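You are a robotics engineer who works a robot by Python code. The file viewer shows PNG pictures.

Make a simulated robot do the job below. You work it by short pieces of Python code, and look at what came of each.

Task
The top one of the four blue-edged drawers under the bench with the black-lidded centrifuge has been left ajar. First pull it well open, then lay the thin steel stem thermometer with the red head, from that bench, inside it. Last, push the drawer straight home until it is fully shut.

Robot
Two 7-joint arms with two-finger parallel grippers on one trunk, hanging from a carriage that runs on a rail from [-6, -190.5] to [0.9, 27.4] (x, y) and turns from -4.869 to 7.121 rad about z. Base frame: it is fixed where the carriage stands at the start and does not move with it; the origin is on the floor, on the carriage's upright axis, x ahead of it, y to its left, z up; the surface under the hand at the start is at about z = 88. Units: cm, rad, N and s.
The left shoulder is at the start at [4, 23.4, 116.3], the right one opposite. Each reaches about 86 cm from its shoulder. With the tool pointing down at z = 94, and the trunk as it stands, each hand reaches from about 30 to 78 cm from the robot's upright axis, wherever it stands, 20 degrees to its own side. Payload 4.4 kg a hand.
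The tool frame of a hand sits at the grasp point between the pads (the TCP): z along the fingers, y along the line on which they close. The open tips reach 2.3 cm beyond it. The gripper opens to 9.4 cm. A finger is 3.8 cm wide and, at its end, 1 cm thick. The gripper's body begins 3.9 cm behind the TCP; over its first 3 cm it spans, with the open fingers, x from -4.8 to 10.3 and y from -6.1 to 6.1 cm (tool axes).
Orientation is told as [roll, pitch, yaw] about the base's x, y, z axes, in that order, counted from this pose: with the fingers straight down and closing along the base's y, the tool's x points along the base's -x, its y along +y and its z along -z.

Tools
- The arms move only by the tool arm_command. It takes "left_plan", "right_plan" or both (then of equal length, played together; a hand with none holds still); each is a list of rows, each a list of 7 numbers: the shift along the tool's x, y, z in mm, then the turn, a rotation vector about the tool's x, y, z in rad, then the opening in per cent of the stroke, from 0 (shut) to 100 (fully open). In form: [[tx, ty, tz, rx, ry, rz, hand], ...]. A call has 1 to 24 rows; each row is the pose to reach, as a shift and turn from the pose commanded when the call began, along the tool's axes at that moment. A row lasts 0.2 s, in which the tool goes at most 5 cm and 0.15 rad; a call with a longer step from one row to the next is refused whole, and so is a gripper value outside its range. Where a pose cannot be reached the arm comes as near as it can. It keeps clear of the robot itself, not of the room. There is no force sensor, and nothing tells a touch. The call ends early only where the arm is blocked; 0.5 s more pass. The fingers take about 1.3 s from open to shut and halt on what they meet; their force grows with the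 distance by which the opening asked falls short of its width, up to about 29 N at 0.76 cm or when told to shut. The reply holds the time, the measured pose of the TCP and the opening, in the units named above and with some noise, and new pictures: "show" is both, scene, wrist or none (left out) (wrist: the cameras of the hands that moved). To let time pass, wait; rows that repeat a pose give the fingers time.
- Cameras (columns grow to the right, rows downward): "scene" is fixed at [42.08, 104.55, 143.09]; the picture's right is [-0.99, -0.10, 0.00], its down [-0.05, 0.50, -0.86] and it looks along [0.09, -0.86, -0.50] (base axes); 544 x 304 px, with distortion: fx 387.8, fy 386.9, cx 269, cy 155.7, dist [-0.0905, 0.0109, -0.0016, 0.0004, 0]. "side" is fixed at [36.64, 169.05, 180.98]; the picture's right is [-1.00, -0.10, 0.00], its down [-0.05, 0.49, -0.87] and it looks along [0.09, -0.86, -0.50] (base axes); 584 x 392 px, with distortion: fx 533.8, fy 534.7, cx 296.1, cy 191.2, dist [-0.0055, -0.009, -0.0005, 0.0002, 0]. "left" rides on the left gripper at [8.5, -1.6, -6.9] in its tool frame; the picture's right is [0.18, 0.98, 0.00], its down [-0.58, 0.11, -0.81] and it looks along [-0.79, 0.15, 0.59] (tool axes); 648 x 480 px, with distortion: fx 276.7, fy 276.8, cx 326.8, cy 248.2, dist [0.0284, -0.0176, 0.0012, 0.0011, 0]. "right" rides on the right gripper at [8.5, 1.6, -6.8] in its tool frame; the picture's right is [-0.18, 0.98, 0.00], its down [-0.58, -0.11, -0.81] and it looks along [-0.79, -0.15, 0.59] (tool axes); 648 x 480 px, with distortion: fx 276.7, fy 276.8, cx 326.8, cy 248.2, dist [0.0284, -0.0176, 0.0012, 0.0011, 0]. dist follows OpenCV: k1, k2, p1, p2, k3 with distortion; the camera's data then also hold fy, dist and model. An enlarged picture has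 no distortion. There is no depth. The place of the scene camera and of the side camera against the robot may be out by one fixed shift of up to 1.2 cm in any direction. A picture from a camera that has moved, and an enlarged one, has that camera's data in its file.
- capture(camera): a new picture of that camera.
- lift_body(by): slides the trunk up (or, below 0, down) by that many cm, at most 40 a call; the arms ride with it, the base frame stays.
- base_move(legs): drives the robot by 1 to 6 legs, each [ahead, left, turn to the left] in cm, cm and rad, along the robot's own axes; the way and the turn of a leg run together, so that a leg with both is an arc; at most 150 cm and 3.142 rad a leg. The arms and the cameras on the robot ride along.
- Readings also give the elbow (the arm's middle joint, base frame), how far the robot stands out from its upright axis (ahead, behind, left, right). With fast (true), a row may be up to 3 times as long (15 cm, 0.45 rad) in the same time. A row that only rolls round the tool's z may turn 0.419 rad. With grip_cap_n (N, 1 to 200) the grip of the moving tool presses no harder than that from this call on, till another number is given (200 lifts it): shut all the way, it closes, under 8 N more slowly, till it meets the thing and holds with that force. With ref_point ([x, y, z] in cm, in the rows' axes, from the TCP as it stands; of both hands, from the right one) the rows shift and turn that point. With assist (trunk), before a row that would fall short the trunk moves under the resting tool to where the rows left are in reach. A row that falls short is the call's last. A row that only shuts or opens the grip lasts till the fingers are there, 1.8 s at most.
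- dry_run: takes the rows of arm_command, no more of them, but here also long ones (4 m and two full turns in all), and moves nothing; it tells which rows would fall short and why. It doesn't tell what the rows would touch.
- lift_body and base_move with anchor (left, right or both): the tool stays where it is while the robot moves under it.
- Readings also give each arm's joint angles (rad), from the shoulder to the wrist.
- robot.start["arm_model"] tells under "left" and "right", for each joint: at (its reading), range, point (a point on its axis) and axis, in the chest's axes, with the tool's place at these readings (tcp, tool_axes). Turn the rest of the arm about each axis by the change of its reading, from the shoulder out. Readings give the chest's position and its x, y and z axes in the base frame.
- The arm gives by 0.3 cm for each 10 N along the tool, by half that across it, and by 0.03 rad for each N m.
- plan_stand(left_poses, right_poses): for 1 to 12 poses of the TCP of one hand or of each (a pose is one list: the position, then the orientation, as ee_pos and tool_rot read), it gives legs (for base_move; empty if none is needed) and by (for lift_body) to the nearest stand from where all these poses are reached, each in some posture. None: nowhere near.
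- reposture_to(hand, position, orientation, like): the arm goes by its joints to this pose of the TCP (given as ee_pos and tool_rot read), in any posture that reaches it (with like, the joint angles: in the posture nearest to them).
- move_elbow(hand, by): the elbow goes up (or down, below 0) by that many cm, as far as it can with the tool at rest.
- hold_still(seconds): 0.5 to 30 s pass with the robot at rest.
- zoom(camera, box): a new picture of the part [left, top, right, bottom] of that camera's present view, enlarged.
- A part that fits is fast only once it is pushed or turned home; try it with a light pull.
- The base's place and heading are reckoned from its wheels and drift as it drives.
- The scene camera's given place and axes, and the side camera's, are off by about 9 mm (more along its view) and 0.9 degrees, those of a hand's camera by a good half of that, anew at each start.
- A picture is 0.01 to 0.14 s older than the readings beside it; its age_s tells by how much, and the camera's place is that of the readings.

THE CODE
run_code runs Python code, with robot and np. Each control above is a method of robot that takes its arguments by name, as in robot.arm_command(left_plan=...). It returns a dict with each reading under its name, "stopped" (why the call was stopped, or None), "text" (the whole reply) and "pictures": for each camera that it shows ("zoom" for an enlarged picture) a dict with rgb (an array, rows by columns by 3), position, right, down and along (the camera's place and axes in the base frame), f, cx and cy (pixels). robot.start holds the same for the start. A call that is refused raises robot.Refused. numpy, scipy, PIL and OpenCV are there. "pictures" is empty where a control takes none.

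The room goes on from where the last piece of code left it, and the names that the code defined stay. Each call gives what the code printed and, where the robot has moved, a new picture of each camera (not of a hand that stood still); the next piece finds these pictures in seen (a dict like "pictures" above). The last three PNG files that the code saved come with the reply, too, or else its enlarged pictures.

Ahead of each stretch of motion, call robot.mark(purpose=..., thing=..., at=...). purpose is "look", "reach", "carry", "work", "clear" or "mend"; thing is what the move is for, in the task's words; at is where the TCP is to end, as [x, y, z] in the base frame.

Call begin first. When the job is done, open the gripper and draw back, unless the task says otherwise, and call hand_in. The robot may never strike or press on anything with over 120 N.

Request:
begin()

```text
The code runs in /workdir/runs/start0.
time: 0.0
left_ee_pos: [35.21, 35.07, 114.26]
left_tool_rot: [-0.001, -0.001, -0.001]
left_finger_gap: 9.41
left_joint angles: [1.377, 1.265, -0.862, 2.25, 1.873, -2.011, 1.03]
left_elbow: [17.81, 58.31, 115.61]
right_ee_pos: [59.2, -4.71, 111.66]
right_tool_rot: [-0.001, -0.001, 0.0]
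right_finger_gap: 9.4
right_joint angles: [1.487, 0.211, -1.072, 1.311, 1.349, -2.011, 1.028]
right_elbow: [41.03, -28.54, 114.54]
trunk travel left (down, up): [-30.0, 47.0]
robot x, y, heading: [-0.15, 0.0, 0.003]
stands out: [64.5, 9.4, 66.2, 36.8]
chest position: [-0.02, 0.09, 116.31]
chest axes: [[1.0, 0.0, 0.0], [0.0, 1.0, 0.0], [0.0, 0.0, 1.0]]
at 0 s; pictures: scene, right, left, side
```

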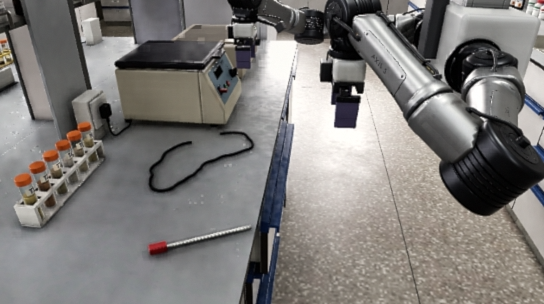

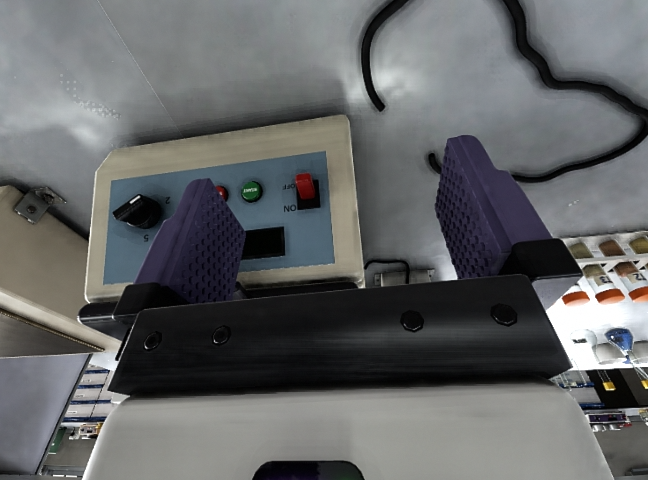

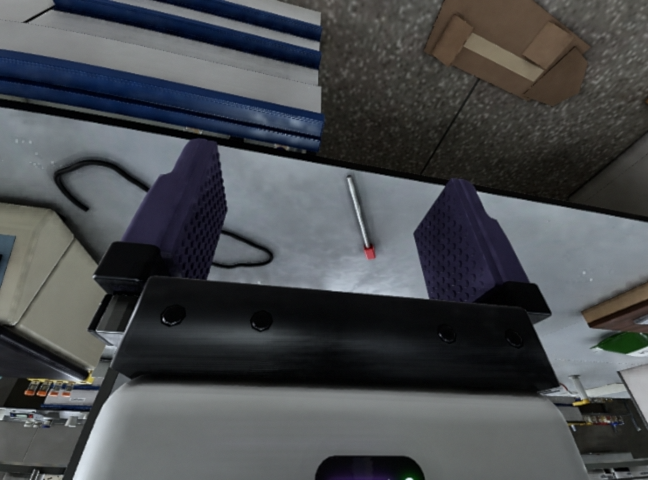

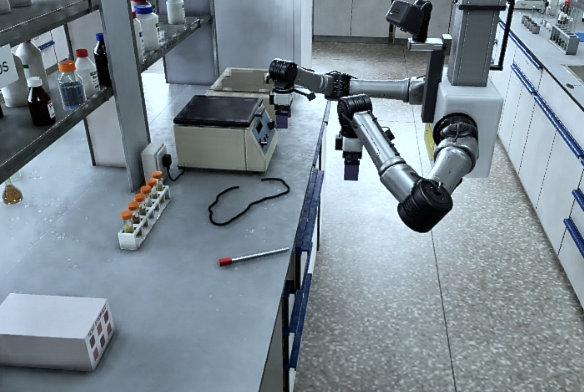

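```python
import json
from PIL import Image
st=robot.start
print({k:v for k,v in st.items() if k not in('pictures','text')})
for k,p in st['pictures'].items():
    print(k,{a:b for a,b in p.items() if a!='rgb'})
def save(p,name,scale=1):
    im=Image.fromarray(np.asarray(p['rgb']).astype('uint8'))
    if scale!=1: im=im.resize((int(im.width*scale),int(im.height*scale)),Image.LANCZOS)
    im.save(name)
z1=robot.zoom(camera='scene',box=[200,100,340,304]); save(z1['pictures']['zoom'],'z1.png')
z2=robot.zoom(camera='side',box=[220,140,380,392]); save(z2['pictures']['zoom'],'z2.png')
z3=robot.zoom(camera='left',box=[0,0,400,280]); save(z3['pictures']['zoom'],'z3.png')
for z in (z1,z2,z3):
    p=z['pictures']['zoom']; print(p['rgb'].shape,{a:b for a,b in p.items() if a!='rgb'})
```

```text
{'stopped': None, 'time': 0.0, 'left_ee_pos': [35.21, 35.07, 114.26], 'left_tool_rot': [-0.001, -0.001, -0.001], 'left_finger_gap': 9.41, 'left_joint angles': [1.377, 1.265, -0.862, 2.25, 1.873, -2.011, 1.03], 'left_elbow': [17.81, 58.31, 115.61], 'right_ee_pos': [59.2, -4.71, 111.66], 'right_tool_rot': [-0.001, -0.001, 0.0], 'right_finger_gap': 9.4, 'right_joint angles': [1.487, 0.211, -1.072, 1.311, 1.349, -2.011, 1.028], 'right_elbow': [41.03, -28.54, 114.54], 'trunk travel left (down, up)': [-30.0, 47.0], 'robot x, y, heading': [-0.15, 0.0, 0.003], 'stands out': [64.5, 9.4, 66.2, 36.8], 'chest position': [-0.02, 0.09, 116.31], 'chest axes': [[1.0, 0.0, 0.0], [0.0, 1.0, 0.0], [0.0, 0.0, 1.0]], 'arm_model': {'left': {'at': [1.37741, 1.26624, -0.86219, 2.24903, 1.87221, -2.0101, 1.03027], 'range': [[-1.15192, 2.96706], [-0.40143, 2.56563], [-2.56563, 2.56563], [0.03491, 2.51327], [-2.86234, 2.86234], [-2.00713, 2.00713], [-3.00197, 3.00197]], 'point': [[4.0, 16.14, 0.0], [4.0, 23.43, 0.0],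 [7.31, 34.15, -0.65], [17.64, 58.45, -0.6], [24.85, 52.24, 4.67], [35.17, 35.07, 14.08], [35.17, 35.07, 8.58]], 'axis': [[0.0, -1.0, 0.0], [0.1922, 0.0, 0.9814], [-0.2943, -0.954, 0.0576], [0.4633, -0.1952, -0.8645], [-0.4662, 0.7759, -0.425], [-0.8572, -0.515, 0.0003], [0.0004, -0.0001, 1.0]], 'slides': [False, False, False, False, False, False, False], 'tcp': [35.16, 35.07, -2.12], 'tool_axes': [[-1.0, -0.0004, 0.0004], [-0.0004, 1.0, 0.0001], [-0.0004, 0.0001, -1.0]]}, 'right': {'at': [1.4865, 0.21118, -1.07111, 1.31022, 1.34896, -2.0101, 1.02817], 'range': [[-1.15192, 2.96706], [-0.40143, 2.56563], [-2.56563, 2.56563], [0.03491, 2.51327], [-2.86234, 2.86234], [-2.00713, 2.00713], [-3.00197, 3.00197]], 'point': [[4.0, -16.14, 0.0], [4.0, -23.44, 0.0], [14.95, -25.79, -0.92], [41.19, -28.6, -1.63], [48.82, -21.85, 2.17], [59.16, -4.69, 11.59], [59.16, -4.69, 6.09]], 'axis': [[0.0, -1.0, 0.0], [-0.0841, 0.0, -0.9965], [0.9743, -0.2096, -0.0823], [-0.0262, -0.4685, 0.8831], [0.4671, 0.7752, 0.4252], [0.8564, -0.5163, 0.0006], [0.0005, -0.0003, -1.0]], 'slides': [False, False, False, False, False, False, False], 'tcp': [59.16, -4.7, -4.61], 'tool_axes': [[-1.0, -0.0001, -0.0005], [-0.0001, 1.0, -0.0003], [0.0005, -0.0003, -1.0]]}}}
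scene {'position': array([ 42.08, 104.55, 143.09]), 'right': array([-0.995 , -0.0995,  0.    ]), 'down': array([-0.0499,  0.4995, -0.8649]), 'along': array([ 0.086 , -0.8606, -0.502 ]), 'f': 387.8, 'cx': 269.0, 'cy': 155.7, 'fy': 386.9, 'dist': array([-0.0905,  0.0109, -0.0016,  0.0004,  0.    ]), 'model': 'radial', 'age_s': 0.118}
right {'position': array([ 50.76,  -3.12, 118.55]), 'right': array([ 0.1838,  0.9829, -0.0012]), 'down': array([ 0.581 , -0.1076,  0.8067]), 'along': array([ 0.7929, -0.1489, -0.5909]), 'f': 276.7, 'cx': 326.8, 'cy': 248.2, 'fy': 276.8, 'dist': array([ 0.0284, -0.0176,  0.0012,  0.0011,  0.    ]), 'model': 'radial', 'age_s': 0.101}
left {'position': array([ 26.66,  33.59, 121.06]), 'right': array([-1.844e-01,  9.828e-01,  1.000e-04]), 'down': array([0.5817, 0.109 , 0.8061]), 'along': array([ 0.7922,  0.1486, -0.5919]), 'f': 276.7, 'cx': 326.8, 'cy': 248.2, 'fy': 276.8, 'dist': array([ 0.0284, -0.0176,  0.0012,  0.0011,  0.    ]), 'model': 'radial', 'age_s': 0.099}
side {'position': array([ 36.64, 169.05, 180.98]), 'right': array([-0.9951, -0.0989,  0.    ]), 'down': array([-0.0492,  0.495 , -0.8675]), 'along': array([ 0.0858, -0.8632, -0.4975]), 'f': 533.8, 'cx': 296.1, 'cy': 191.2, 'fy': 534.7, 'dist': array([-0.0055, -0.009 , -0.0005,  0.0002,  0.    ]), 'model': 'radial', 'age_s': 0.111}
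(307, 544, 3) {'position': array([ 42.08, 104.55, 143.09]), 'right': array([-0.995 , -0.0995,  0.    ]), 'down': array([-0.0499,  0.4995, -0.8649]), 'along': array([ 0.086 , -0.8606, -0.502 ]), 'f': 574.2, 'cx': 270.5, 'cy': 82.9, 'age_s': 0.118}
(391, 584, 3) {'position': array([ 36.64, 169.05, 180.98]), 'right': array([-0.9951, -0.0989,  0.    ]), 'down': array([-0.0492,  0.495 , -0.8675]), 'along': array([ 0.0858, -0.8632, -0.4975]), 'f': 829.6, 'cx': 285.9, 'cy': 79.3, 'age_s': 0.111}
(481, 648, 3) {'position': array([ 26.66,  33.59, 121.06]), 'right': array([-1.844e-01,  9.828e-01,  1.000e-04]), 'down': array([0.5817, 0.109 , 0.8061]), 'along': array([ 0.7922,  0.1486, -0.5919]), 'f': 434.0, 'cx': 533.5, 'cy': 409.2, 'age_s': 0.099}
at 0 s; pictures: z1.png, z2.png, z3.png
```

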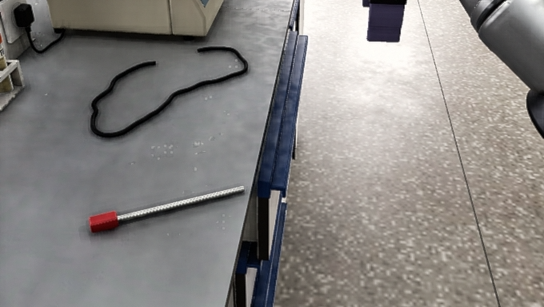

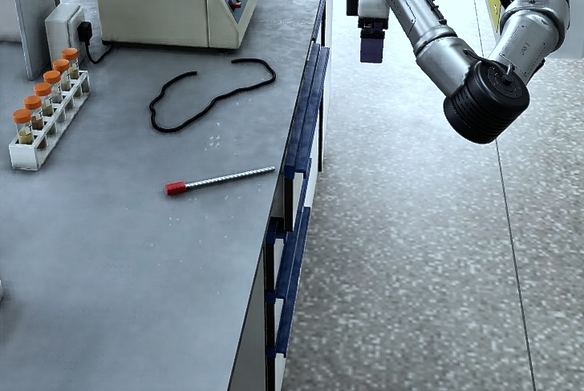

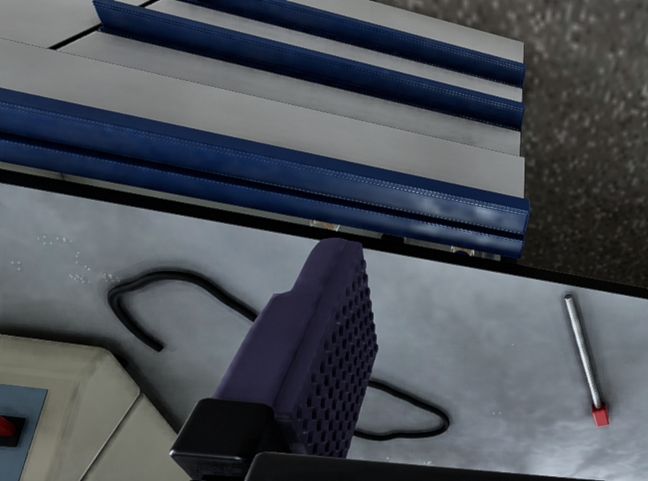

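```python
Z={}
def zoom(cam,box,name):
    z=robot.zoom(camera=cam,box=box); p=z['pictures']['zoom']; Z[name]=p; save(p,name+'.png'); print(name,p['rgb'].shape,p['f'],p['cx'],p['cy']); return p
zoom('scene',[235,190,325,280],'a')
zoom('side',[260,210,350,310],'b')
zoom('left',[250,70,358,170],'c')
```

```text
a (307, 544, 3) 1298.1 234.7 -115.4
b (391, 584, 3) 2091.6 257.0 -73.8
c (481, 648, 3) 1345.0 434.5 860.3
at 0 s; pictures: a.png, b.png, c.png
```

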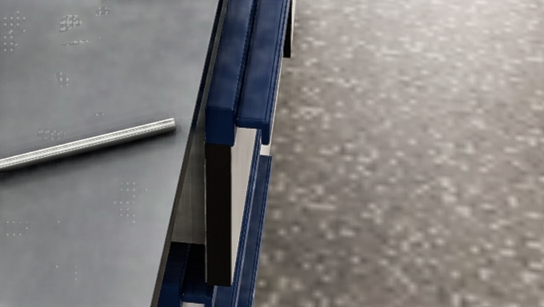

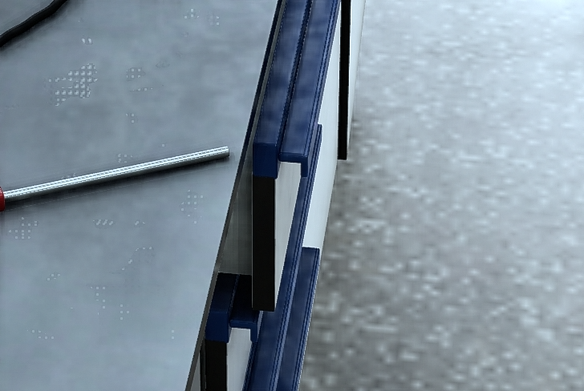

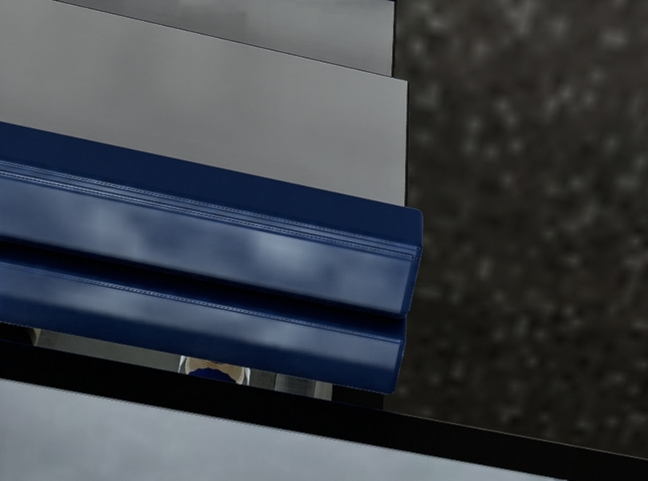

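```python
import cv2
def ray(p,u,v):
    if 'dist' in p and p.get('dist') is not None:
        K=np.array([[p['f'],0,p['cx']],[0,p.get('fy',p['f']),p['cy']],[0,0,1.]])
        x,y=cv2.undistortPoints(np.array([[[u,v]]],float),K,np.array(p['dist'],float))[0,0]
    else:
        x=(u-p['cx'])/p['f']; y=(v-p['cy'])/p.get('fy',p['f'])
    d=np.array(p['along'])+x*np.array(p['right'])+y*np.array(p['down'])
    return np.array(p['position'],float),d/np.linalg.norm(d)
def onz(p,u,v,z):
    o,d=ray(p,u,v); return o+d*(z-o[2])/d[2]
def onax(p,u,v,ax,val):
    o,d=ray(p,u,v); return o+d*(val-o[ax])/d[ax]
def tri(*obs):
    A=np.zeros((3,3));b=np.zeros(3);rs=[]
    for p,u,v in obs:
        o,d=ray(p,u,v);M=np.eye(3)-np.outer(d,d);A+=M;b+=M@o;rs.append((o,M))
    X=np.linalg.solve(A,b)
    return X.round(2),[round(float(np.linalg.norm(M@(X-o))),2) for o,M in rs]
def proj(p,X):
    d=np.array(X,float)-p['position']; x=d@p['right']/(d@p['along']); y=d@p['down']/(d@p['along'])
    if 'dist' in p:
        k1,k2,p1,p2,k3=p['dist']; r2=x*x+y*y; c=1+k1*r2+k2*r2*r2+k3*r2**3
        x,y=x*c+2*p1*x*y+p2*(r2+2*x*x), y*c+p1*(r2+2*y*y)+2*p2*x*y
    return np.array([p['cx']+p['f']*x,p['cy']+p.get('fy',p['f'])*y])
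Z['z1']=z1['pictures']['zoom'];Z['z2']=z2['pictures']['zoom'];Z['z3']=z3['pictures']['zoom']
print('tip',tri((Z['a'],175,125),(Z['b'],229,153),(Z['z3'],568,296)))
print('head',tri((Z['z1'],104,222),(Z['z2'],175,189),(Z['z3'],600,416)))
print('front bottom outer',tri((Z['a'],231,286),(Z['b'],274,310),(Z['c'],408,81)))
print('lip bottom outer',tri((Z['a'],269,144),(Z['b'],306,174),(Z['c'],422,210)))
print('lip top outer',tri((Z['a'],269,123),(Z['b'],306,154),(Z['c'],420,250)))
print('top inner',tri((Z['a'],206,110),(Z['b'],254,142),(Z['c'],397,393)))
print('top outer',tri((Z['a'],235,110),(Z['b'],278,143),(Z['c'],405,335)))
zoom('scene',[250,110,320,180],'d')
zoom('left',[0,0,200,150],'e')
zoom('side',[250,260,370,392],'f')
```

```text
tip (array([51.9 , 41.73, 88.29]), [0.38, 0.65, 0.27])
head (array([69.29, 50.4 , 88.79]), [0.4, 0.66, 0.3])
front bottom outer (array([48.88, 36.87, 69.08]), [0.3, 0.58, 0.28])
lip bottom outer (array([46.28, 36.97, 83.08]), [0.29, 0.48, 0.19])
lip top outer (array([46.33, 36.97, 85.  ]), [0.24, 0.5, 0.26])
top inner (array([50.47, 37.  , 85.83]), [0.34, 0.54, 0.21])
top outer (array([48.55, 36.9 , 85.84]), [0.33, 0.52, 0.18])
d (307, 544, 3) 1695.4 201.7 200.5
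e (481, 648, 3) 827.4 1020.8 772.9
f (391, 584, 3) 1581.9 250.7 -203.8
at 0 s; pictures: d.png, e.png, f.png
```

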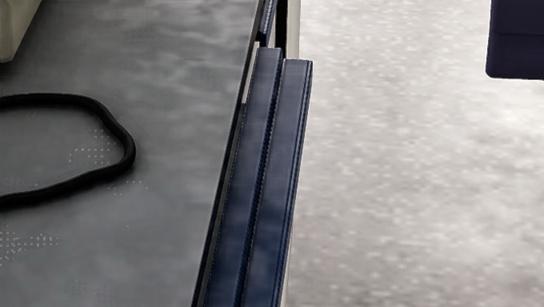

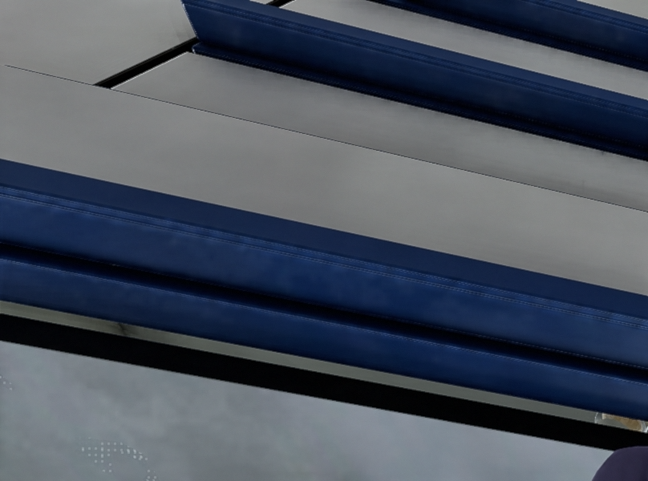

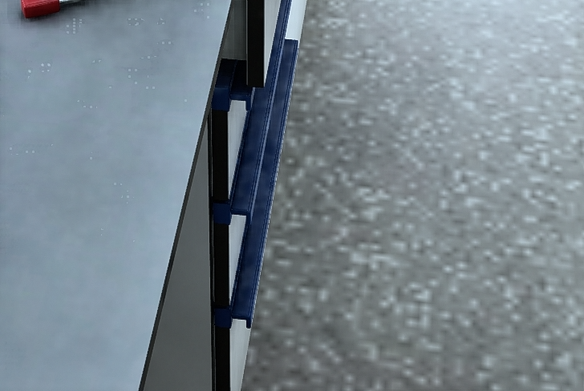

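```python
for nm,uv,z in [('far top inner',(258,47),85.83),('far top outer',(282,47),85.83),('far lip outer',(312,61),85.0)]:
    print(nm,onz(Z['d'],*uv,z).round(2))
for nm,uv,z in [('near top inner',(206,110),85.83),('near top outer',(235,110),85.83),('near lip outer',(269,123),85.0)]:
    print(nm,onz(Z['a'],*uv,z).round(2))
# left cam lines
L=st['pictures']['left']
for nm,p,uv,z in [('front bottom',Z['e'],(10,66),69.08),('front bottom',Z['c'],(408,81),69.08),('lip bot',Z['e'],(0,160),83.08),('lip bot',Z['c'],(422,210),83.08),('top inner',Z['e'],(0,300),85.83),('top inner',Z['c'],(397,393),85.83),('bench edge',Z['e'],(0,342),88),('bench edge',Z['c'],(0,380),88),('bench edge',Z['c'],(560,481),88),('bench edge',L,(640,220),88)]:
    print(nm,onz(p,*uv,z).round(2))
print('2nd drawer')
for nm,uv in [('top inner',(212,90)),('top outer',(229,90)),('lip outer top',(251,96)),('lip outer bot',(251,109)),('bottom outer',(229,201)),('3 top outer',(229,205)),('3 lip bot',(251,226)),('4 top outer',(230,309)),('1 bottom outer',(263,86))]:
    print(nm,onax(Z['f'],*uv,1,36.9).round(2))
for nm,uv in [('top inner',(206,312)),('top outer',(229,312)),('lip outer top',(257,320)),('lip outer bot',(257,338)),('1 bottom outer',(274,310)),('1 top outer',(278,143)),('1 top inner',(254,142)),('1 lip top',(306,154)),('1 lip bot',(306,174)),('1 lip bot in',(300,174)),('1 lip under',(300,162)),('blue bot',(277,177))]:
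    print(nm,onax(Z['b'],*uv,1,36.9).round(2))
zoom('side',[280,235,320,275],'g')
zoom('scene',[250,210,290,250],'h')
zoom('left',[170,110,330,170],'i')
```

```text
far top inner [ 49.85 -18.31  85.83]
far top outer [ 47.94 -18.5   85.83]
far lip outer [ 45.5 -17.9  85. ]
near top inner [50.8  36.8  85.83]
near top outer [48.85 36.6  85.83]
near lip outer [46.52 36.73 85.  ]
front bottom [ 47.78 -12.89  69.08]
front bottom [49.18 36.83 69.08]
lip bot [45.47 -2.97 83.08]
lip bot [46.5  36.95 83.08]
top inner [49.66 -4.1  85.83]
top inner [50.71 36.96 85.83]
bench edge [50.08 -3.03 88.  ]
bench edge [50.86 25.78 88.  ]
bench edge [51.32 42.05 88.  ]
bench edge [52.46 94.26 88.  ]
2nd drawer
top inner [54.   36.9  67.78]
top outer [52.14 36.9  67.93]
lip outer top [49.74 36.9  67.29]
lip outer bot [49.74 36.9  65.46]
bottom outer [52.25 36.9  51.65]
3 top outer [52.26 36.9  51.03]
3 lip bot [49.74 36.9  48.02]
4 top outer [52.25 36.9  34.27]
1 bottom outer [48.44 36.9  68.8 ]
top inner [53.98 36.9  68.06]
top outer [52.08 36.9  68.22]
lip outer top [49.78 36.9  67.57]
lip outer bot [49.78 36.9  65.65]
1 bottom outer [48.38 36.9  68.74]
1 top outer [48.14 36.9  85.48]
1 top inner [50.01 36.9  85.45]
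1 lip top [45.94 36.9  84.59]
1 lip bot [45.92 36.9  82.67]
1 lip bot in [46.39 36.9  82.63]
1 lip under [46.4  36.9  83.79]
blue bot [48.2  36.9  82.21]
g (391, 584, 3) 5228.9 253.8 -428.4
h (307, 544, 3) 2934.5 264.4 -413.0
i (481, 648, 3) 1127.6 635.1 679.3
at 0 s; pictures: g.png, h.png, i.png
```

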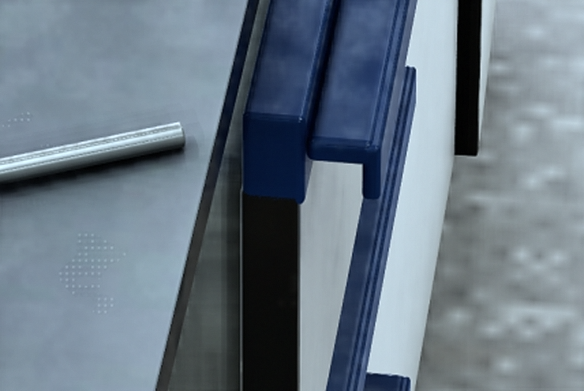

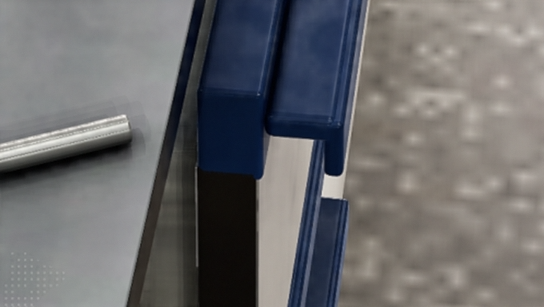

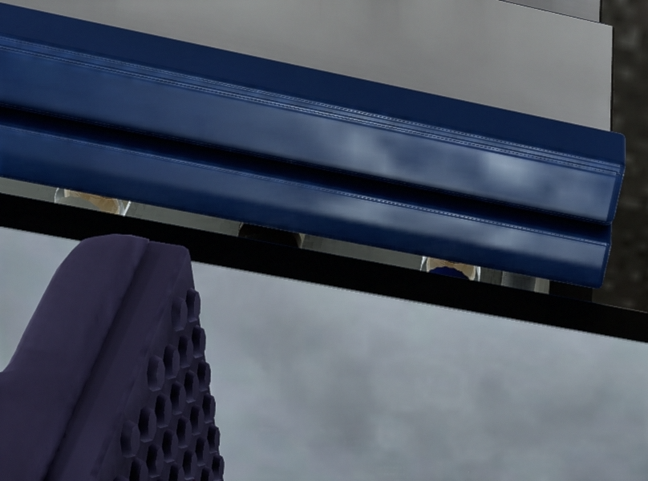

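```python
from scipy.spatial.transform import Rotation as Rot, Slerp
R0=np.diag([-1.,1,-1])
def rpy2R(r): return Rot.from_euler('xyz',r).as_matrix()@R0
def R2rpy(R): return Rot.from_matrix(R@R0.T).as_euler('xyz')
def Rz(a): return Rot.from_euler('z',a).as_matrix()
cmd={h:[np.array(st[h+'_ee_pos'],float),rpy2R(st[h+'_tool_rot']),100.] for h in('left','right')}
def rows(h,poses,base=None):
    p0,Rc=(base or cmd[h])[:2]; out=[]
    for p,R,g in poses:
        out.append([float(x) for x in list(Rc.T@(np.array(p)-p0)*10)+list(Rot.from_matrix(Rc.T@R).as_rotvec())+[g]])
    return out
def steps(h,poses):
    pp=[cmd[h]]+list(poses)
    return round(max(np.linalg.norm(np.array(a[0])-b[0]) for a,b in zip(pp,pp[1:])),2),round(max(Rot.from_matrix(a[1].T@b[1]).magnitude() for a,b in zip(pp,pp[1:])),3)
def ease(n,a=0.25):
    t=np.linspace(0,1,2001); v=np.minimum(1,np.minimum(t/a,(1-t)/a)); s=np.cumsum(v); s=(s-s[0])/(s[-1]-s[0])
    return np.interp(np.arange(1,n+1)/n,t,s)
def bez(pts,s):
    P=[np.array(p,float) for p in pts]
    tt=np.linspace(0,1,400); C=[]
    for t in tt:
        Q=P
        while len(Q)>1: Q=[(1-t)*a+t*b for a,b in zip(Q,Q[1:])]
        C.append(Q[0])
    C=np.array(C); d=np.r_[0,np.cumsum(np.linalg.norm(np.diff(C,axis=0),axis=1))]
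    if d[-1]<1e-9: return np.repeat(C[:1],len(s),0)
    return np.array([np.interp(np.array(s)*d[-1],d,C[:,k]) for k in range(3)]).T
def path(start,via,R1,g1,n,a=0.25,rs=(0,1),gs=(0,1)):
    s=ease(n,a); P=bez([start[0]]+list(via),s)
    sl=Slerp([0,1],Rot.from_matrix([start[1],R1]))
    f=lambda x,r:float(np.clip((x-r[0])/(r[1]-r[0]),0,1))
    return [[P[i],sl(f(s[i],rs)).as_matrix(),start[2]+(g1-start[2])*f(s[i],gs)] for i in range(n)]
yawD=-0.028
nD=Rz(yawD)@np.array([1.,0,0]); tD=Rz(yawD)@np.array([0,1.,0])
RA=Rz(yawD)@np.array([[0,0,1.],[1,0,0],[0,1,0]])   # cols: x=+Y,y=+Z,z=+X
RB=Rz(yawD)@np.array([[0,0,1.],[-1,0,0],[0,-1,0]])
G=np.array([45.1,6.0,84.05])
for nm,R in(('A',RA),('B',RB)):
    pre=G-6*nD
    ps=path(cmd['right'],[[40,0,111],[33,6,90],pre],R,55,20)
    print(nm,steps('right',ps))
    ps2=ps+[[G,R,55],[G-10*nD,R,0],[G-20*nD,R,0],[G-28*nD,R,0]]
    r=robot.dry_run(right_plan=rows('right',ps2)); print(r['text'])
```

```text
A (np.float64(2.81), 0.141)
every row is in reach
B (np.float64(2.81), 0.138)
right hand would fall short: row 15, 16, 17, 18, 19, 20, 21 (row 15: joint 2, 6 at its end (1 is at the shoulder); short by 0.6 cm and 0.035 rad; another posture of the arm reaches the last pose; with assist the robot looks for a place from which the rows are in reach)
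at 0 s; pictures: scene, side
```

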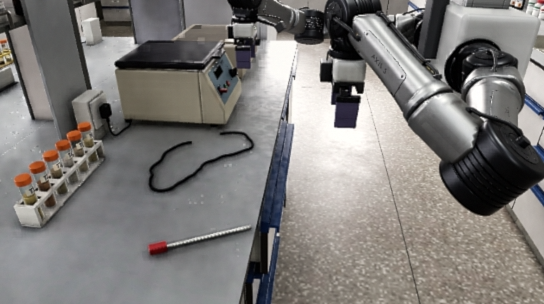

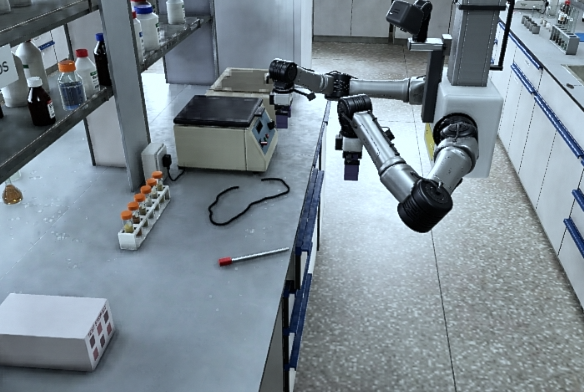

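```python
S=st['pictures']['scene'];SD=st['pictures']['side'];RR=st['pictures']['right']
print(onz(S,226,124,88).round(1),onz(S,122,120,88).round(1))
print('top corner',tri((S,203,69),(SD,247,128)))
pre=G-5*nD
ps=path(cmd['right'],[[42,0,111],[34,6,88],pre],RA,55,20)
for p,R,g in ps:
    pts=np.array([p+R@np.array(q) for q in [(x,y,2.3) for x in(-1.9,1.9) for y in(-5.7*g/100-1,5.7*g/100+1)]+[(x,y,z) for x in(-4.8,10.3) for y in(-6.1,6.1) for z in(-3.9,-7)]])
    print(p.round(1),round(g),'maxx',pts[:,0].max().round(1),'minz',pts[:,2].min().round(1))
print(steps('right',ps))
print(robot.dry_run(right_plan=rows('right',ps))['text'])
```

```text
[67.7 -9.3 88. ] [104.   -9.1  88. ]
top corner (array([ 67.76,  13.33, 113.7 ]), [0.16, 0.16])
[ 58.9  -4.6 111.6] 100 maxx 63.7 minz 109.3
[ 58.1  -4.4 111.6] 99 maxx 63.0 minz 109.0
[ 56.8  -4.  111.4] 97 maxx 61.7 minz 108.5
[ 55.1  -3.5 111. ] 95 maxx 60.0 minz 107.7
[ 52.8  -2.8 110.3] 92 maxx 57.7 minz 106.4
[ 50.5  -2.  109.2] 89 maxx 55.1 minz 104.7
[ 48.3  -1.1 107.8] 86 maxx 52.6 minz 102.8
[ 46.3  -0.3 106.1] 83 maxx 50.8 minz 100.8
[ 44.5   0.5 104.2] 80 maxx 49.1 minz 98.7
[ 42.9   1.3 102.2] 77 maxx 47.5 minz 96.4
[ 41.4   2.1 100. ] 74 maxx 46.0 minz 94.2
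[40.2  2.9 97.7] 71 maxx 44.6 minz 91.4
[39.2  3.6 95.3] 68 maxx 43.4 minz 88.6
[38.5  4.3 92.7] 65 maxx 42.3 minz 85.9
[38.1  5.  90.1] 62 maxx 41.5 minz 83.3
[38.2  5.5 87.7] 60 maxx 41.2 minz 81.0
[38.6  5.9 85.9] 58 maxx 41.3 minz 79.4
[39.3  6.1 84.8] 56 maxx 41.7 minz 78.5
[39.9  6.1 84.2] 55 maxx 42.3 minz 78.1
[40.1  6.1 84. ] 55 maxx 42.5 minz 77.9
(np.float64(2.73), 0.141)
every row is in reach
at 0 s; pictures: scene, side
```

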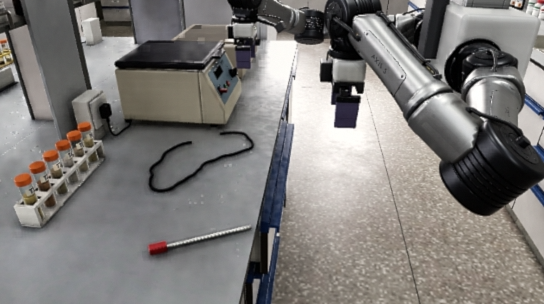

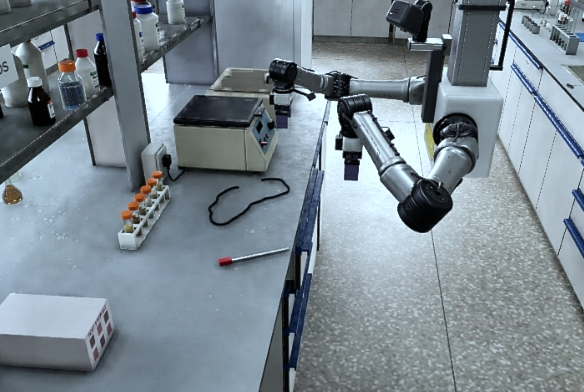

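```python
def show(r):
    print({k:v for k,v in r.items() if k not in('pictures','text','chest axes')})
def go(left=None,right=None,**kw):
    a={}
    if left is not None: a['left_plan']=rows('left',left)
    if right is not None: a['right_plan']=rows('right',right)
    r=robot.arm_command(**a,**kw)
    for h,ps in(('left',left),('right',right)):
        if ps is not None: cmd[h]=[np.array(ps[-1][0],float),ps[-1][1],ps[-1][2]]
    show(r); return r
robot.mark(purpose='reach',thing='top blue-edged drawer',at=[float(x) for x in G])
r=go(right=ps)
```

```text
{'stopped': None, 'time': 4.7, 'left_ee_pos': [35.22, 35.07, 114.26], 'left_tool_rot': [-0.001, -0.001, -0.001], 'left_finger_gap': 9.41, 'left_joint angles': [1.363, 1.262, -0.845, 2.25, 1.871, -2.016, 1.031], 'left_elbow': [17.64, 58.29, 115.54], 'right_ee_pos': [40.03, 6.24, 84.13], 'right_tool_rot': [1.571, 0.004, -1.598], 'right_finger_gap': 5.62, 'right_joint angles': [0.429, 0.143, -1.44, 1.808, -1.115, -1.522, 3.004], 'right_elbow': [19.68, -25.77, 82.55], "right joints allow a turn about the tool's z of": [0.0, -6.283], 'trunk travel left (down, up)': [-30.0, 47.0], 'robot x, y, heading': [-0.15, 0.0, 0.003], 'stands out': [42.3, 9.4, 66.2, 31.7], 'chest position': [-0.02, 0.09, 116.31]}
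at 5 s; pictures: scene, right, side
```

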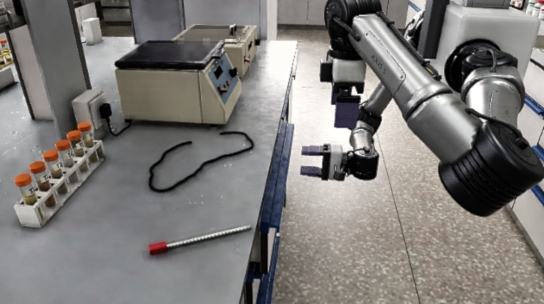

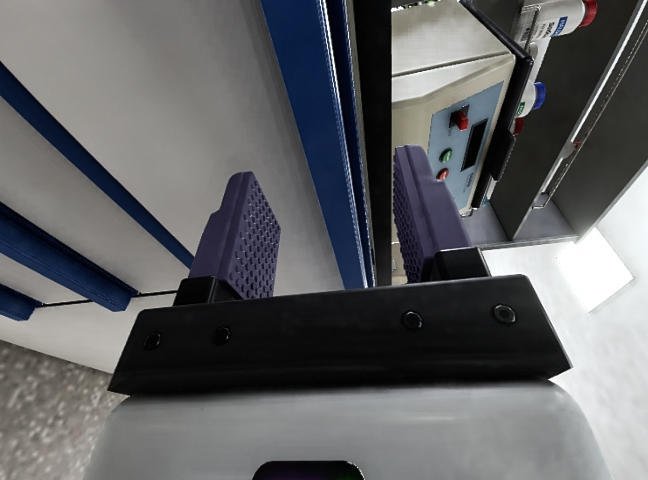

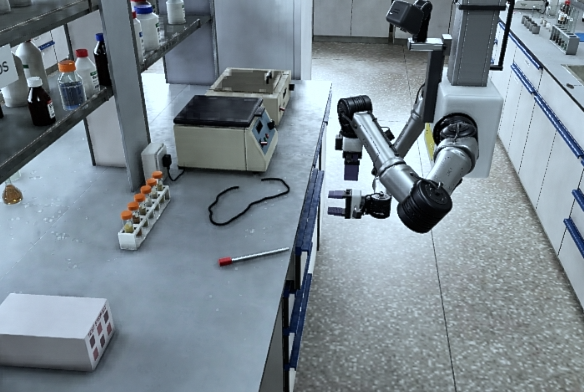

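```python
zoom('right',[220,0,440,290],'j')
zoom('scene',[250,120,390,200],'k')
Lc=robot.capture(camera='left')['pictures']['left']; save(Lc,'l.png')
print({a:b for a,b in seen['right'].items() if a!='rgb'})
```

```text
j (481, 648, 3) 462.0 318.9 411.4
k (307, 544, 3) 1471.9 76.0 136.5
{'position': array([33.54, 15.09, 85.75]), 'right': array([-0.0055, -0.1879,  0.9822]), 'down': array([-0.8221, -0.5584, -0.1114]), 'along': array([ 0.5693, -0.808 , -0.1514]), 'f': 276.7, 'cx': 326.8, 'cy': 248.2, 'fy': 276.8, 'dist': array([ 0.0284, -0.0176,  0.0012,  0.0011,  0.    ]), 'model': 'radial', 'age_s': 0.116}
at 5 s; pictures: j.png, k.png, l.png
```

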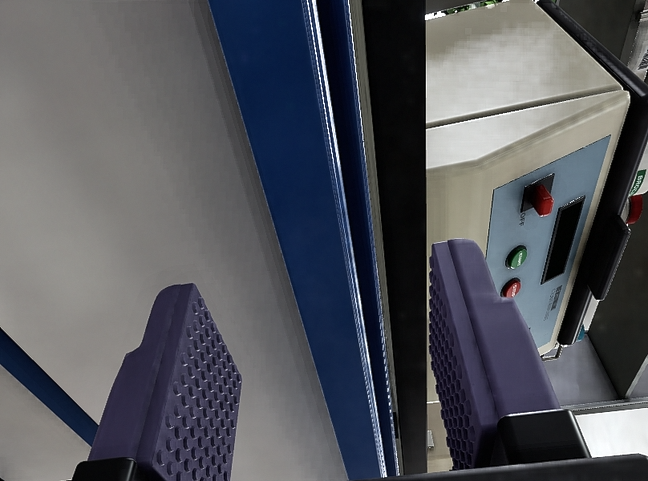

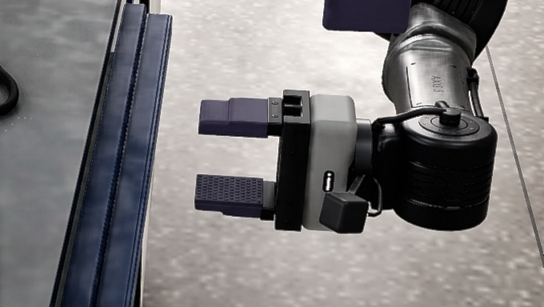

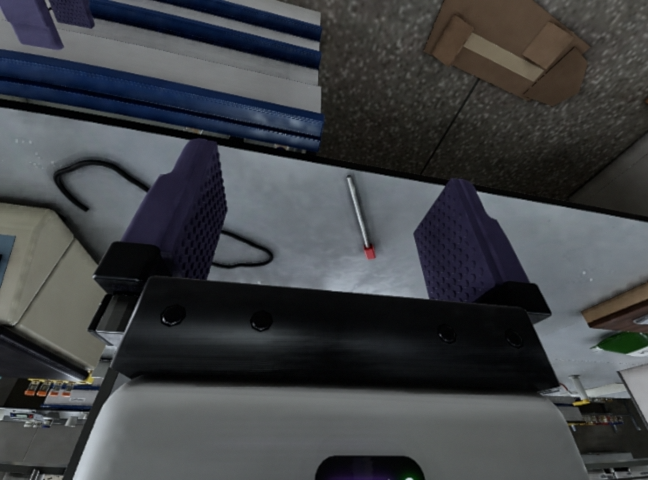

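```python
def plane(p,a,b):
    o,d1=ray(p,*a);_,d2=ray(p,*b);n=np.cross(d1,d2);n/=np.linalg.norm(n);return n,n@o
def isect(pl1,pl2,y):
    A=np.array([pl1[0][[0,2]],pl2[0][[0,2]]]);b=np.array([pl1[1]-pl1[0][1]*y,pl2[1]-pl2[0][1]*y]);x,z=np.linalg.solve(A,b);return np.array([x,y,z]).round(2)
def plane2(p,a,q,b):
    o,d1=ray(p,*a);_,d2=ray(q,*b);n=np.cross(d1,d2);n/=np.linalg.norm(n);return n,n@o
J=Z['j']
lb_r=plane(J,(209,0),(347,478)); lb_l=plane2(Z['e'],(0,160),Z['c'],(422,210))
print('lip bottom',[isect(lb_r,lb_l,y) for y in(0,6,15,36.9)])
lt_r=plane(J,(309,0),(384,478)); lt_l=plane2(Z['e'],(0,195),Z['c'],(420,254))
print('lip top',[isect(lt_r,lt_l,y) for y in(0,6,15,36.9)])
be_r=plane(J,(425,0),(427,470)); be_l=plane2(Z['e'],(0,342),Z['c'],(560,481))
print('bench top edge',[isect(be_r,be_l,y) for y in(0,6,15,36.9)])
bb_r=plane(J,(361,0),(400,470)); bb_l=plane2(Z['e'],(0,314),Z['c'],(648,457))
print('bench bottom edge',[isect(bb_r,bb_l,y) for y in(0,6,15,36.9)])
zoom('left',[0,0,130,100],'m')
Rm=rpy2R(r['right_tool_rot']);pm=np.array(r['right_ee_pos'])
for q in [(1.9,2.81,2.3),(-1.9,2.81,2.3),(1.9,-2.81,2.3),(-1.9,-2.81,2.3),(1.9,3.81,2.3),(-1.9,3.81,2.3)]:
    X=pm+Rm@np.array(q); print(q,X.round(2),'j',proj(J,X).round(0),'k',proj(Z['k'],X).round(0),'m',proj(Z['m'],X).round(0))
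```

```text
lip bottom [array([45.6 ,  0.  , 82.96]), array([45.74,  6.  , 83.  ]), array([45.94, 15.  , 83.06]), array([46.44, 36.9 , 83.19])]
lip top [array([45.86,  0.  , 85.  ]), array([45.99,  6.  , 85.02]), array([46.19, 15.  , 85.05]), array([46.67, 36.9 , 85.13])]
bench top edge [array([50.16,  0.  , 88.  ]), array([50.33,  6.  , 88.  ]), array([50.57, 15.  , 88.01]), array([51.16, 36.9 , 88.02])]
bench bottom edge [array([50.19,  0.  , 86.14]), array([50.3 ,  6.  , 86.19]), array([50.47, 15.  , 86.27]), array([50.89, 36.9 , 86.46])]
m (481, 648, 3) 1195.8 1481.2 1117.1
(1.9, 2.81, 2.3) [42.38  8.07 86.95] j [426. 259.] k [199. 141.] m [321. 241.]
(-1.9, 2.81, 2.3) [42.28  4.27 86.93] j [426. 368.] k [202. 117.] m [137. 201.]
(1.9, -2.81, 2.3) [42.38  8.09 81.33] j [194. 295.] k [196. 204.] m [442. 164.]
(-1.9, -2.81, 2.3) [42.28  4.29 81.31] j [243. 390.] k [199. 178.] m [280. 126.]
(1.9, 3.81, 2.3) [42.38  8.06 87.95] j [472. 252.] k [200. 130.] m [297. 257.]
(-1.9, 3.81, 2.3) [42.28  4.26 87.93] j [461. 364.] k [202. 106.] m [108. 216.]
at 5 s; pictures: m.png
```

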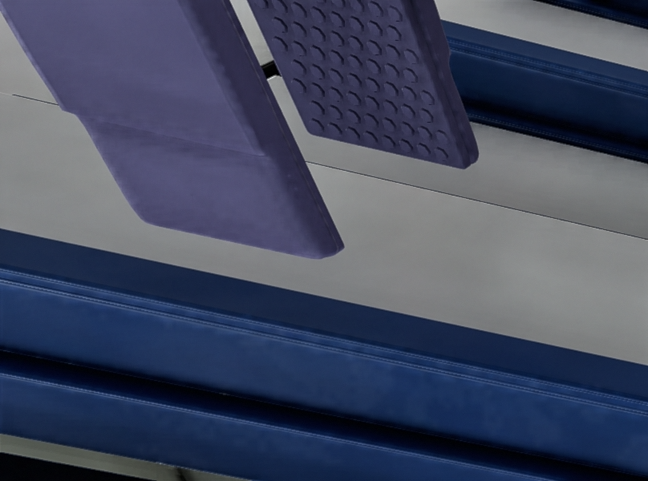

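```python
G=np.array([45.3,6.0,84.0])
ps=path(cmd['right'],[G],RA,50,5,a=0.4)
ps+= [[G,RA,0]]
print(robot.dry_run(right_plan=rows('right',ps+[[G-k*3*nD,RA,0] for k in range(1,11)]))['text'])
r=go(right=ps)
zoom('scene',[250,120,390,200],'k')
zoom('left',[0,20,130,120],'m')
```

```text
every row is in reach
{'stopped': None, 'time': 7.2, 'left_ee_pos': [35.18, 35.07, 114.26], 'left_tool_rot': [-0.001, -0.001, -0.001], 'left_finger_gap': 9.41, 'left_joint angles': [1.363, 1.262, -0.845, 2.248, 1.871, -2.018, 1.033], 'left_elbow': [17.64, 58.29, 115.54], 'right_ee_pos': [45.23, 6.04, 83.88], 'right_tool_rot': [1.57, 0.0, -1.601], 'right_finger_gap': 2.2, 'right_joint angles': [0.435, 0.124, -1.314, 1.714, -1.093, -1.381, 3.012], 'right_elbow': [20.61, -25.15, 82.81], "right joints allow a turn about the tool's z of": [0.0, -6.283], 'trunk travel left (down, up)': [-30.0, 47.0], 'robot x, y, heading': [-0.15, 0.0, 0.003], 'stands out': [47.5, 9.4, 66.2, 31.1], 'chest position': [-0.06, 0.09, 116.29]}
k (307, 544, 3) 1471.9 76.0 136.5
m (481, 648, 3) 1231.4 1508.1 1047.4
at 7 s; pictures: scene, right, side, k.png, m.png
```

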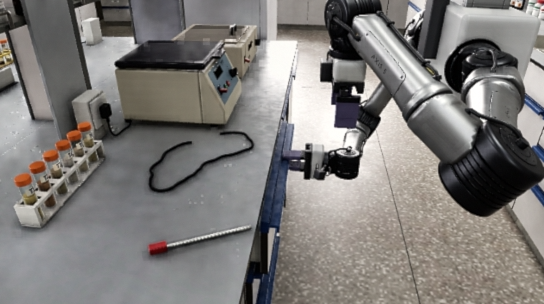

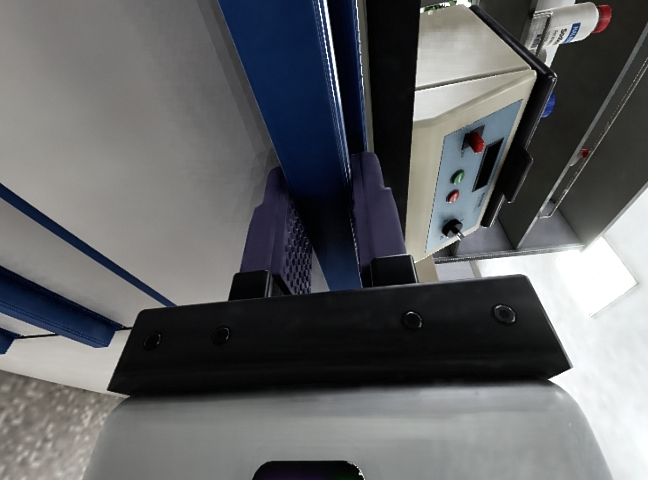

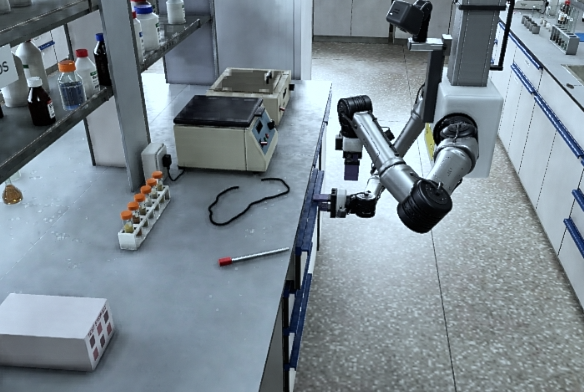

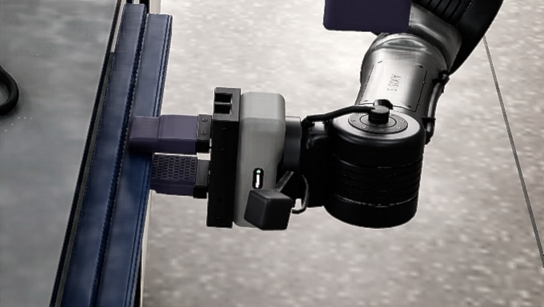

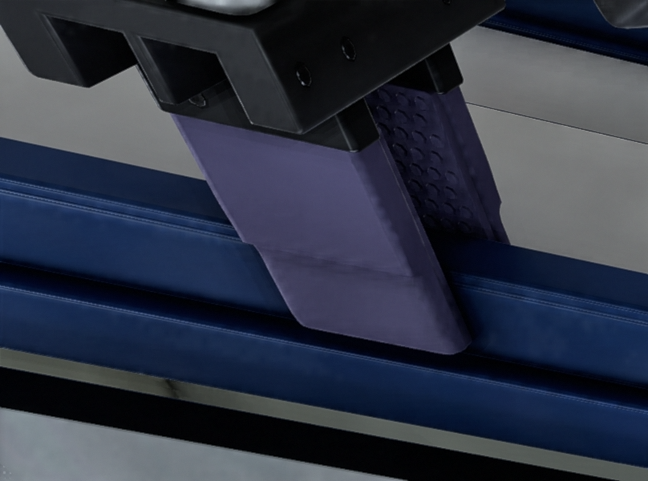

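```python
nD=Rz(-0.026)@np.array([1.,0,0]); tD=Rz(-0.026)@np.array([0,1.,0])
G=np.array([45.3,6.0,83.92])
O=G-22*nD
robot.mark(purpose='work',thing='top blue-edged drawer',at=[float(x) for x in O])
ps=path(cmd['right'],[O],RA,0,18,a=0.35)
for p in ps: p[0][2]=83.92
r=go(right=ps)
Lc=robot.capture(camera='left')['pictures']['left']; save(Lc,'l.png')
zoom('scene',[240,110,420,304],'k')
zoom('side',[280,150,440,330],'m')
```

```text
{'stopped': None, 'time': 11.1, 'left_ee_pos': [35.22, 35.1, 114.28], 'left_tool_rot': [-0.001, -0.001, -0.001], 'left_finger_gap': 9.41, 'left_joint angles': [1.363, 1.262, -0.845, 2.25, 1.871, -2.016, 1.031], 'left_elbow': [17.64, 58.29, 115.54], 'right_ee_pos': [23.45, 6.66, 83.87], 'right_tool_rot': [1.574, 0.003, -1.602], 'right_finger_gap': 2.2, 'right_joint angles': [0.068, 0.129, -1.541, 1.948, -1.504, -1.588, 2.892], 'right_elbow': [6.73, -25.19, 79.1], "right joints allow a turn about the tool's z of": [0.0, -5.934], 'trunk travel left (down, up)': [-30.0, 47.0], 'robot x, y, heading': [-0.15, 0.0, 0.003], 'stands out': [40.5, 9.4, 66.3, 31.3], 'chest position': [-0.02, 0.12, 116.31]}
k (307, 544, 3) 597.1 175.0 71.3
m (391, 584, 3) 1161.4 152.7 89.4
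at 11 s; pictures: scene, right, side, l.png, k.png, m.png
```

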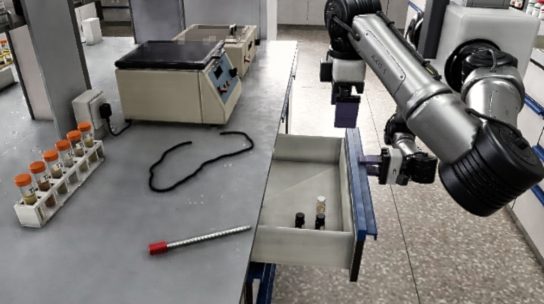

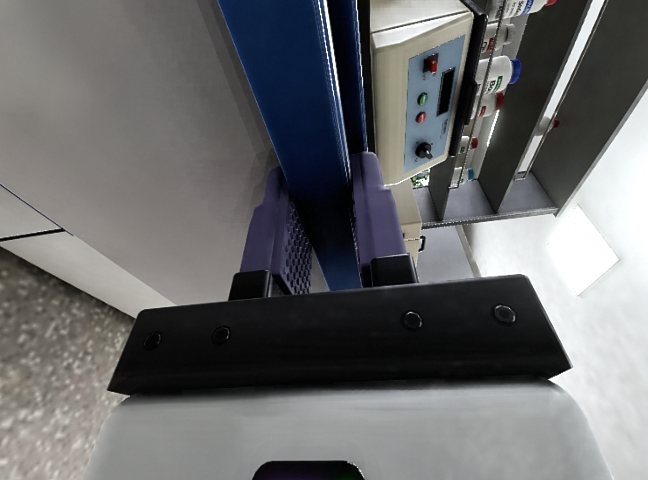

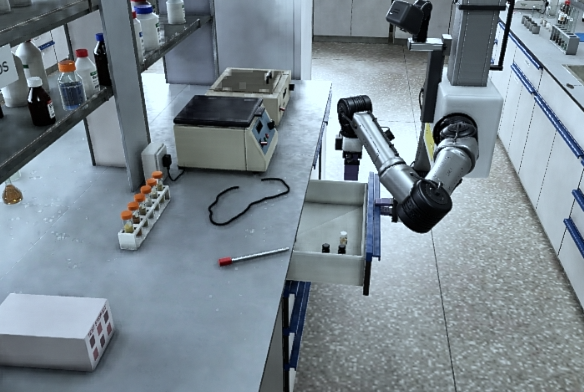

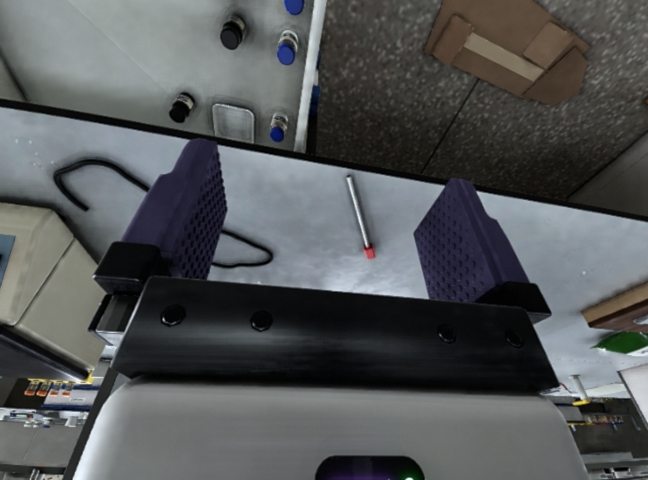

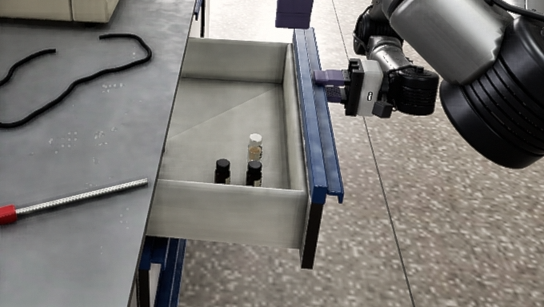

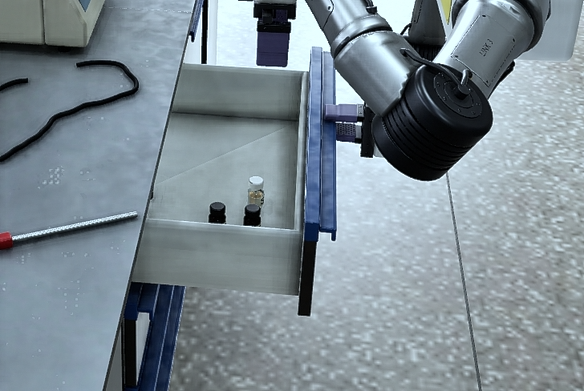

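```python
L1=Lc; Z['k1']=Z['k']; Z['m1']=Z['m']
O=G-28*nD
robot.mark(purpose='work',thing='top blue-edged drawer',at=[float(x) for x in O])
ps=path(cmd['right'],[O],RA,0,8,a=0.4)
r=go(right=ps)
Lc=robot.capture(camera='left')['pictures']['left']
zoom('left',[0,0,340,170],'l')
zoom('scene',[240,110,420,304],'k')
zoom('left',[320,165,400,270],'t')
```

```text
{'stopped': None, 'time': 13.0, 'left_ee_pos': [35.22, 35.22, 114.25], 'left_tool_rot': [-0.001, -0.001, -0.001], 'left_finger_gap': 9.41, 'left_joint angles': [1.361, 1.262, -0.845, 2.25, 1.871, -2.016, 1.031], 'left_elbow': [17.64, 58.29, 115.54], 'right_ee_pos': [17.34, 6.85, 83.94], 'right_tool_rot': [1.574, 0.003, -1.602], 'right_finger_gap': 2.2, 'right_joint angles': [-0.017, 0.124, -1.635, 1.944, -1.623, -1.655, 2.889], 'right_elbow': [2.99, -24.81, 78.77], "right joints allow a turn about the tool's z of": [0.0, -5.934], 'trunk travel left (down, up)': [-30.0, 47.0], 'robot x, y, heading': [-0.15, 0.0, 0.003], 'stands out': [40.5, 9.4, 66.3, 31.3], 'chest position': [0.13, -0.05, 116.25]}
l (481, 648, 3) 507.4 623.8 478.5
k (307, 544, 3) 597.1 175.0 71.3
t (481, 648, 3) 1270.3 171.9 381.2
at 13 s; pictures: scene, right, side, l.png, k.png, t.png
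```

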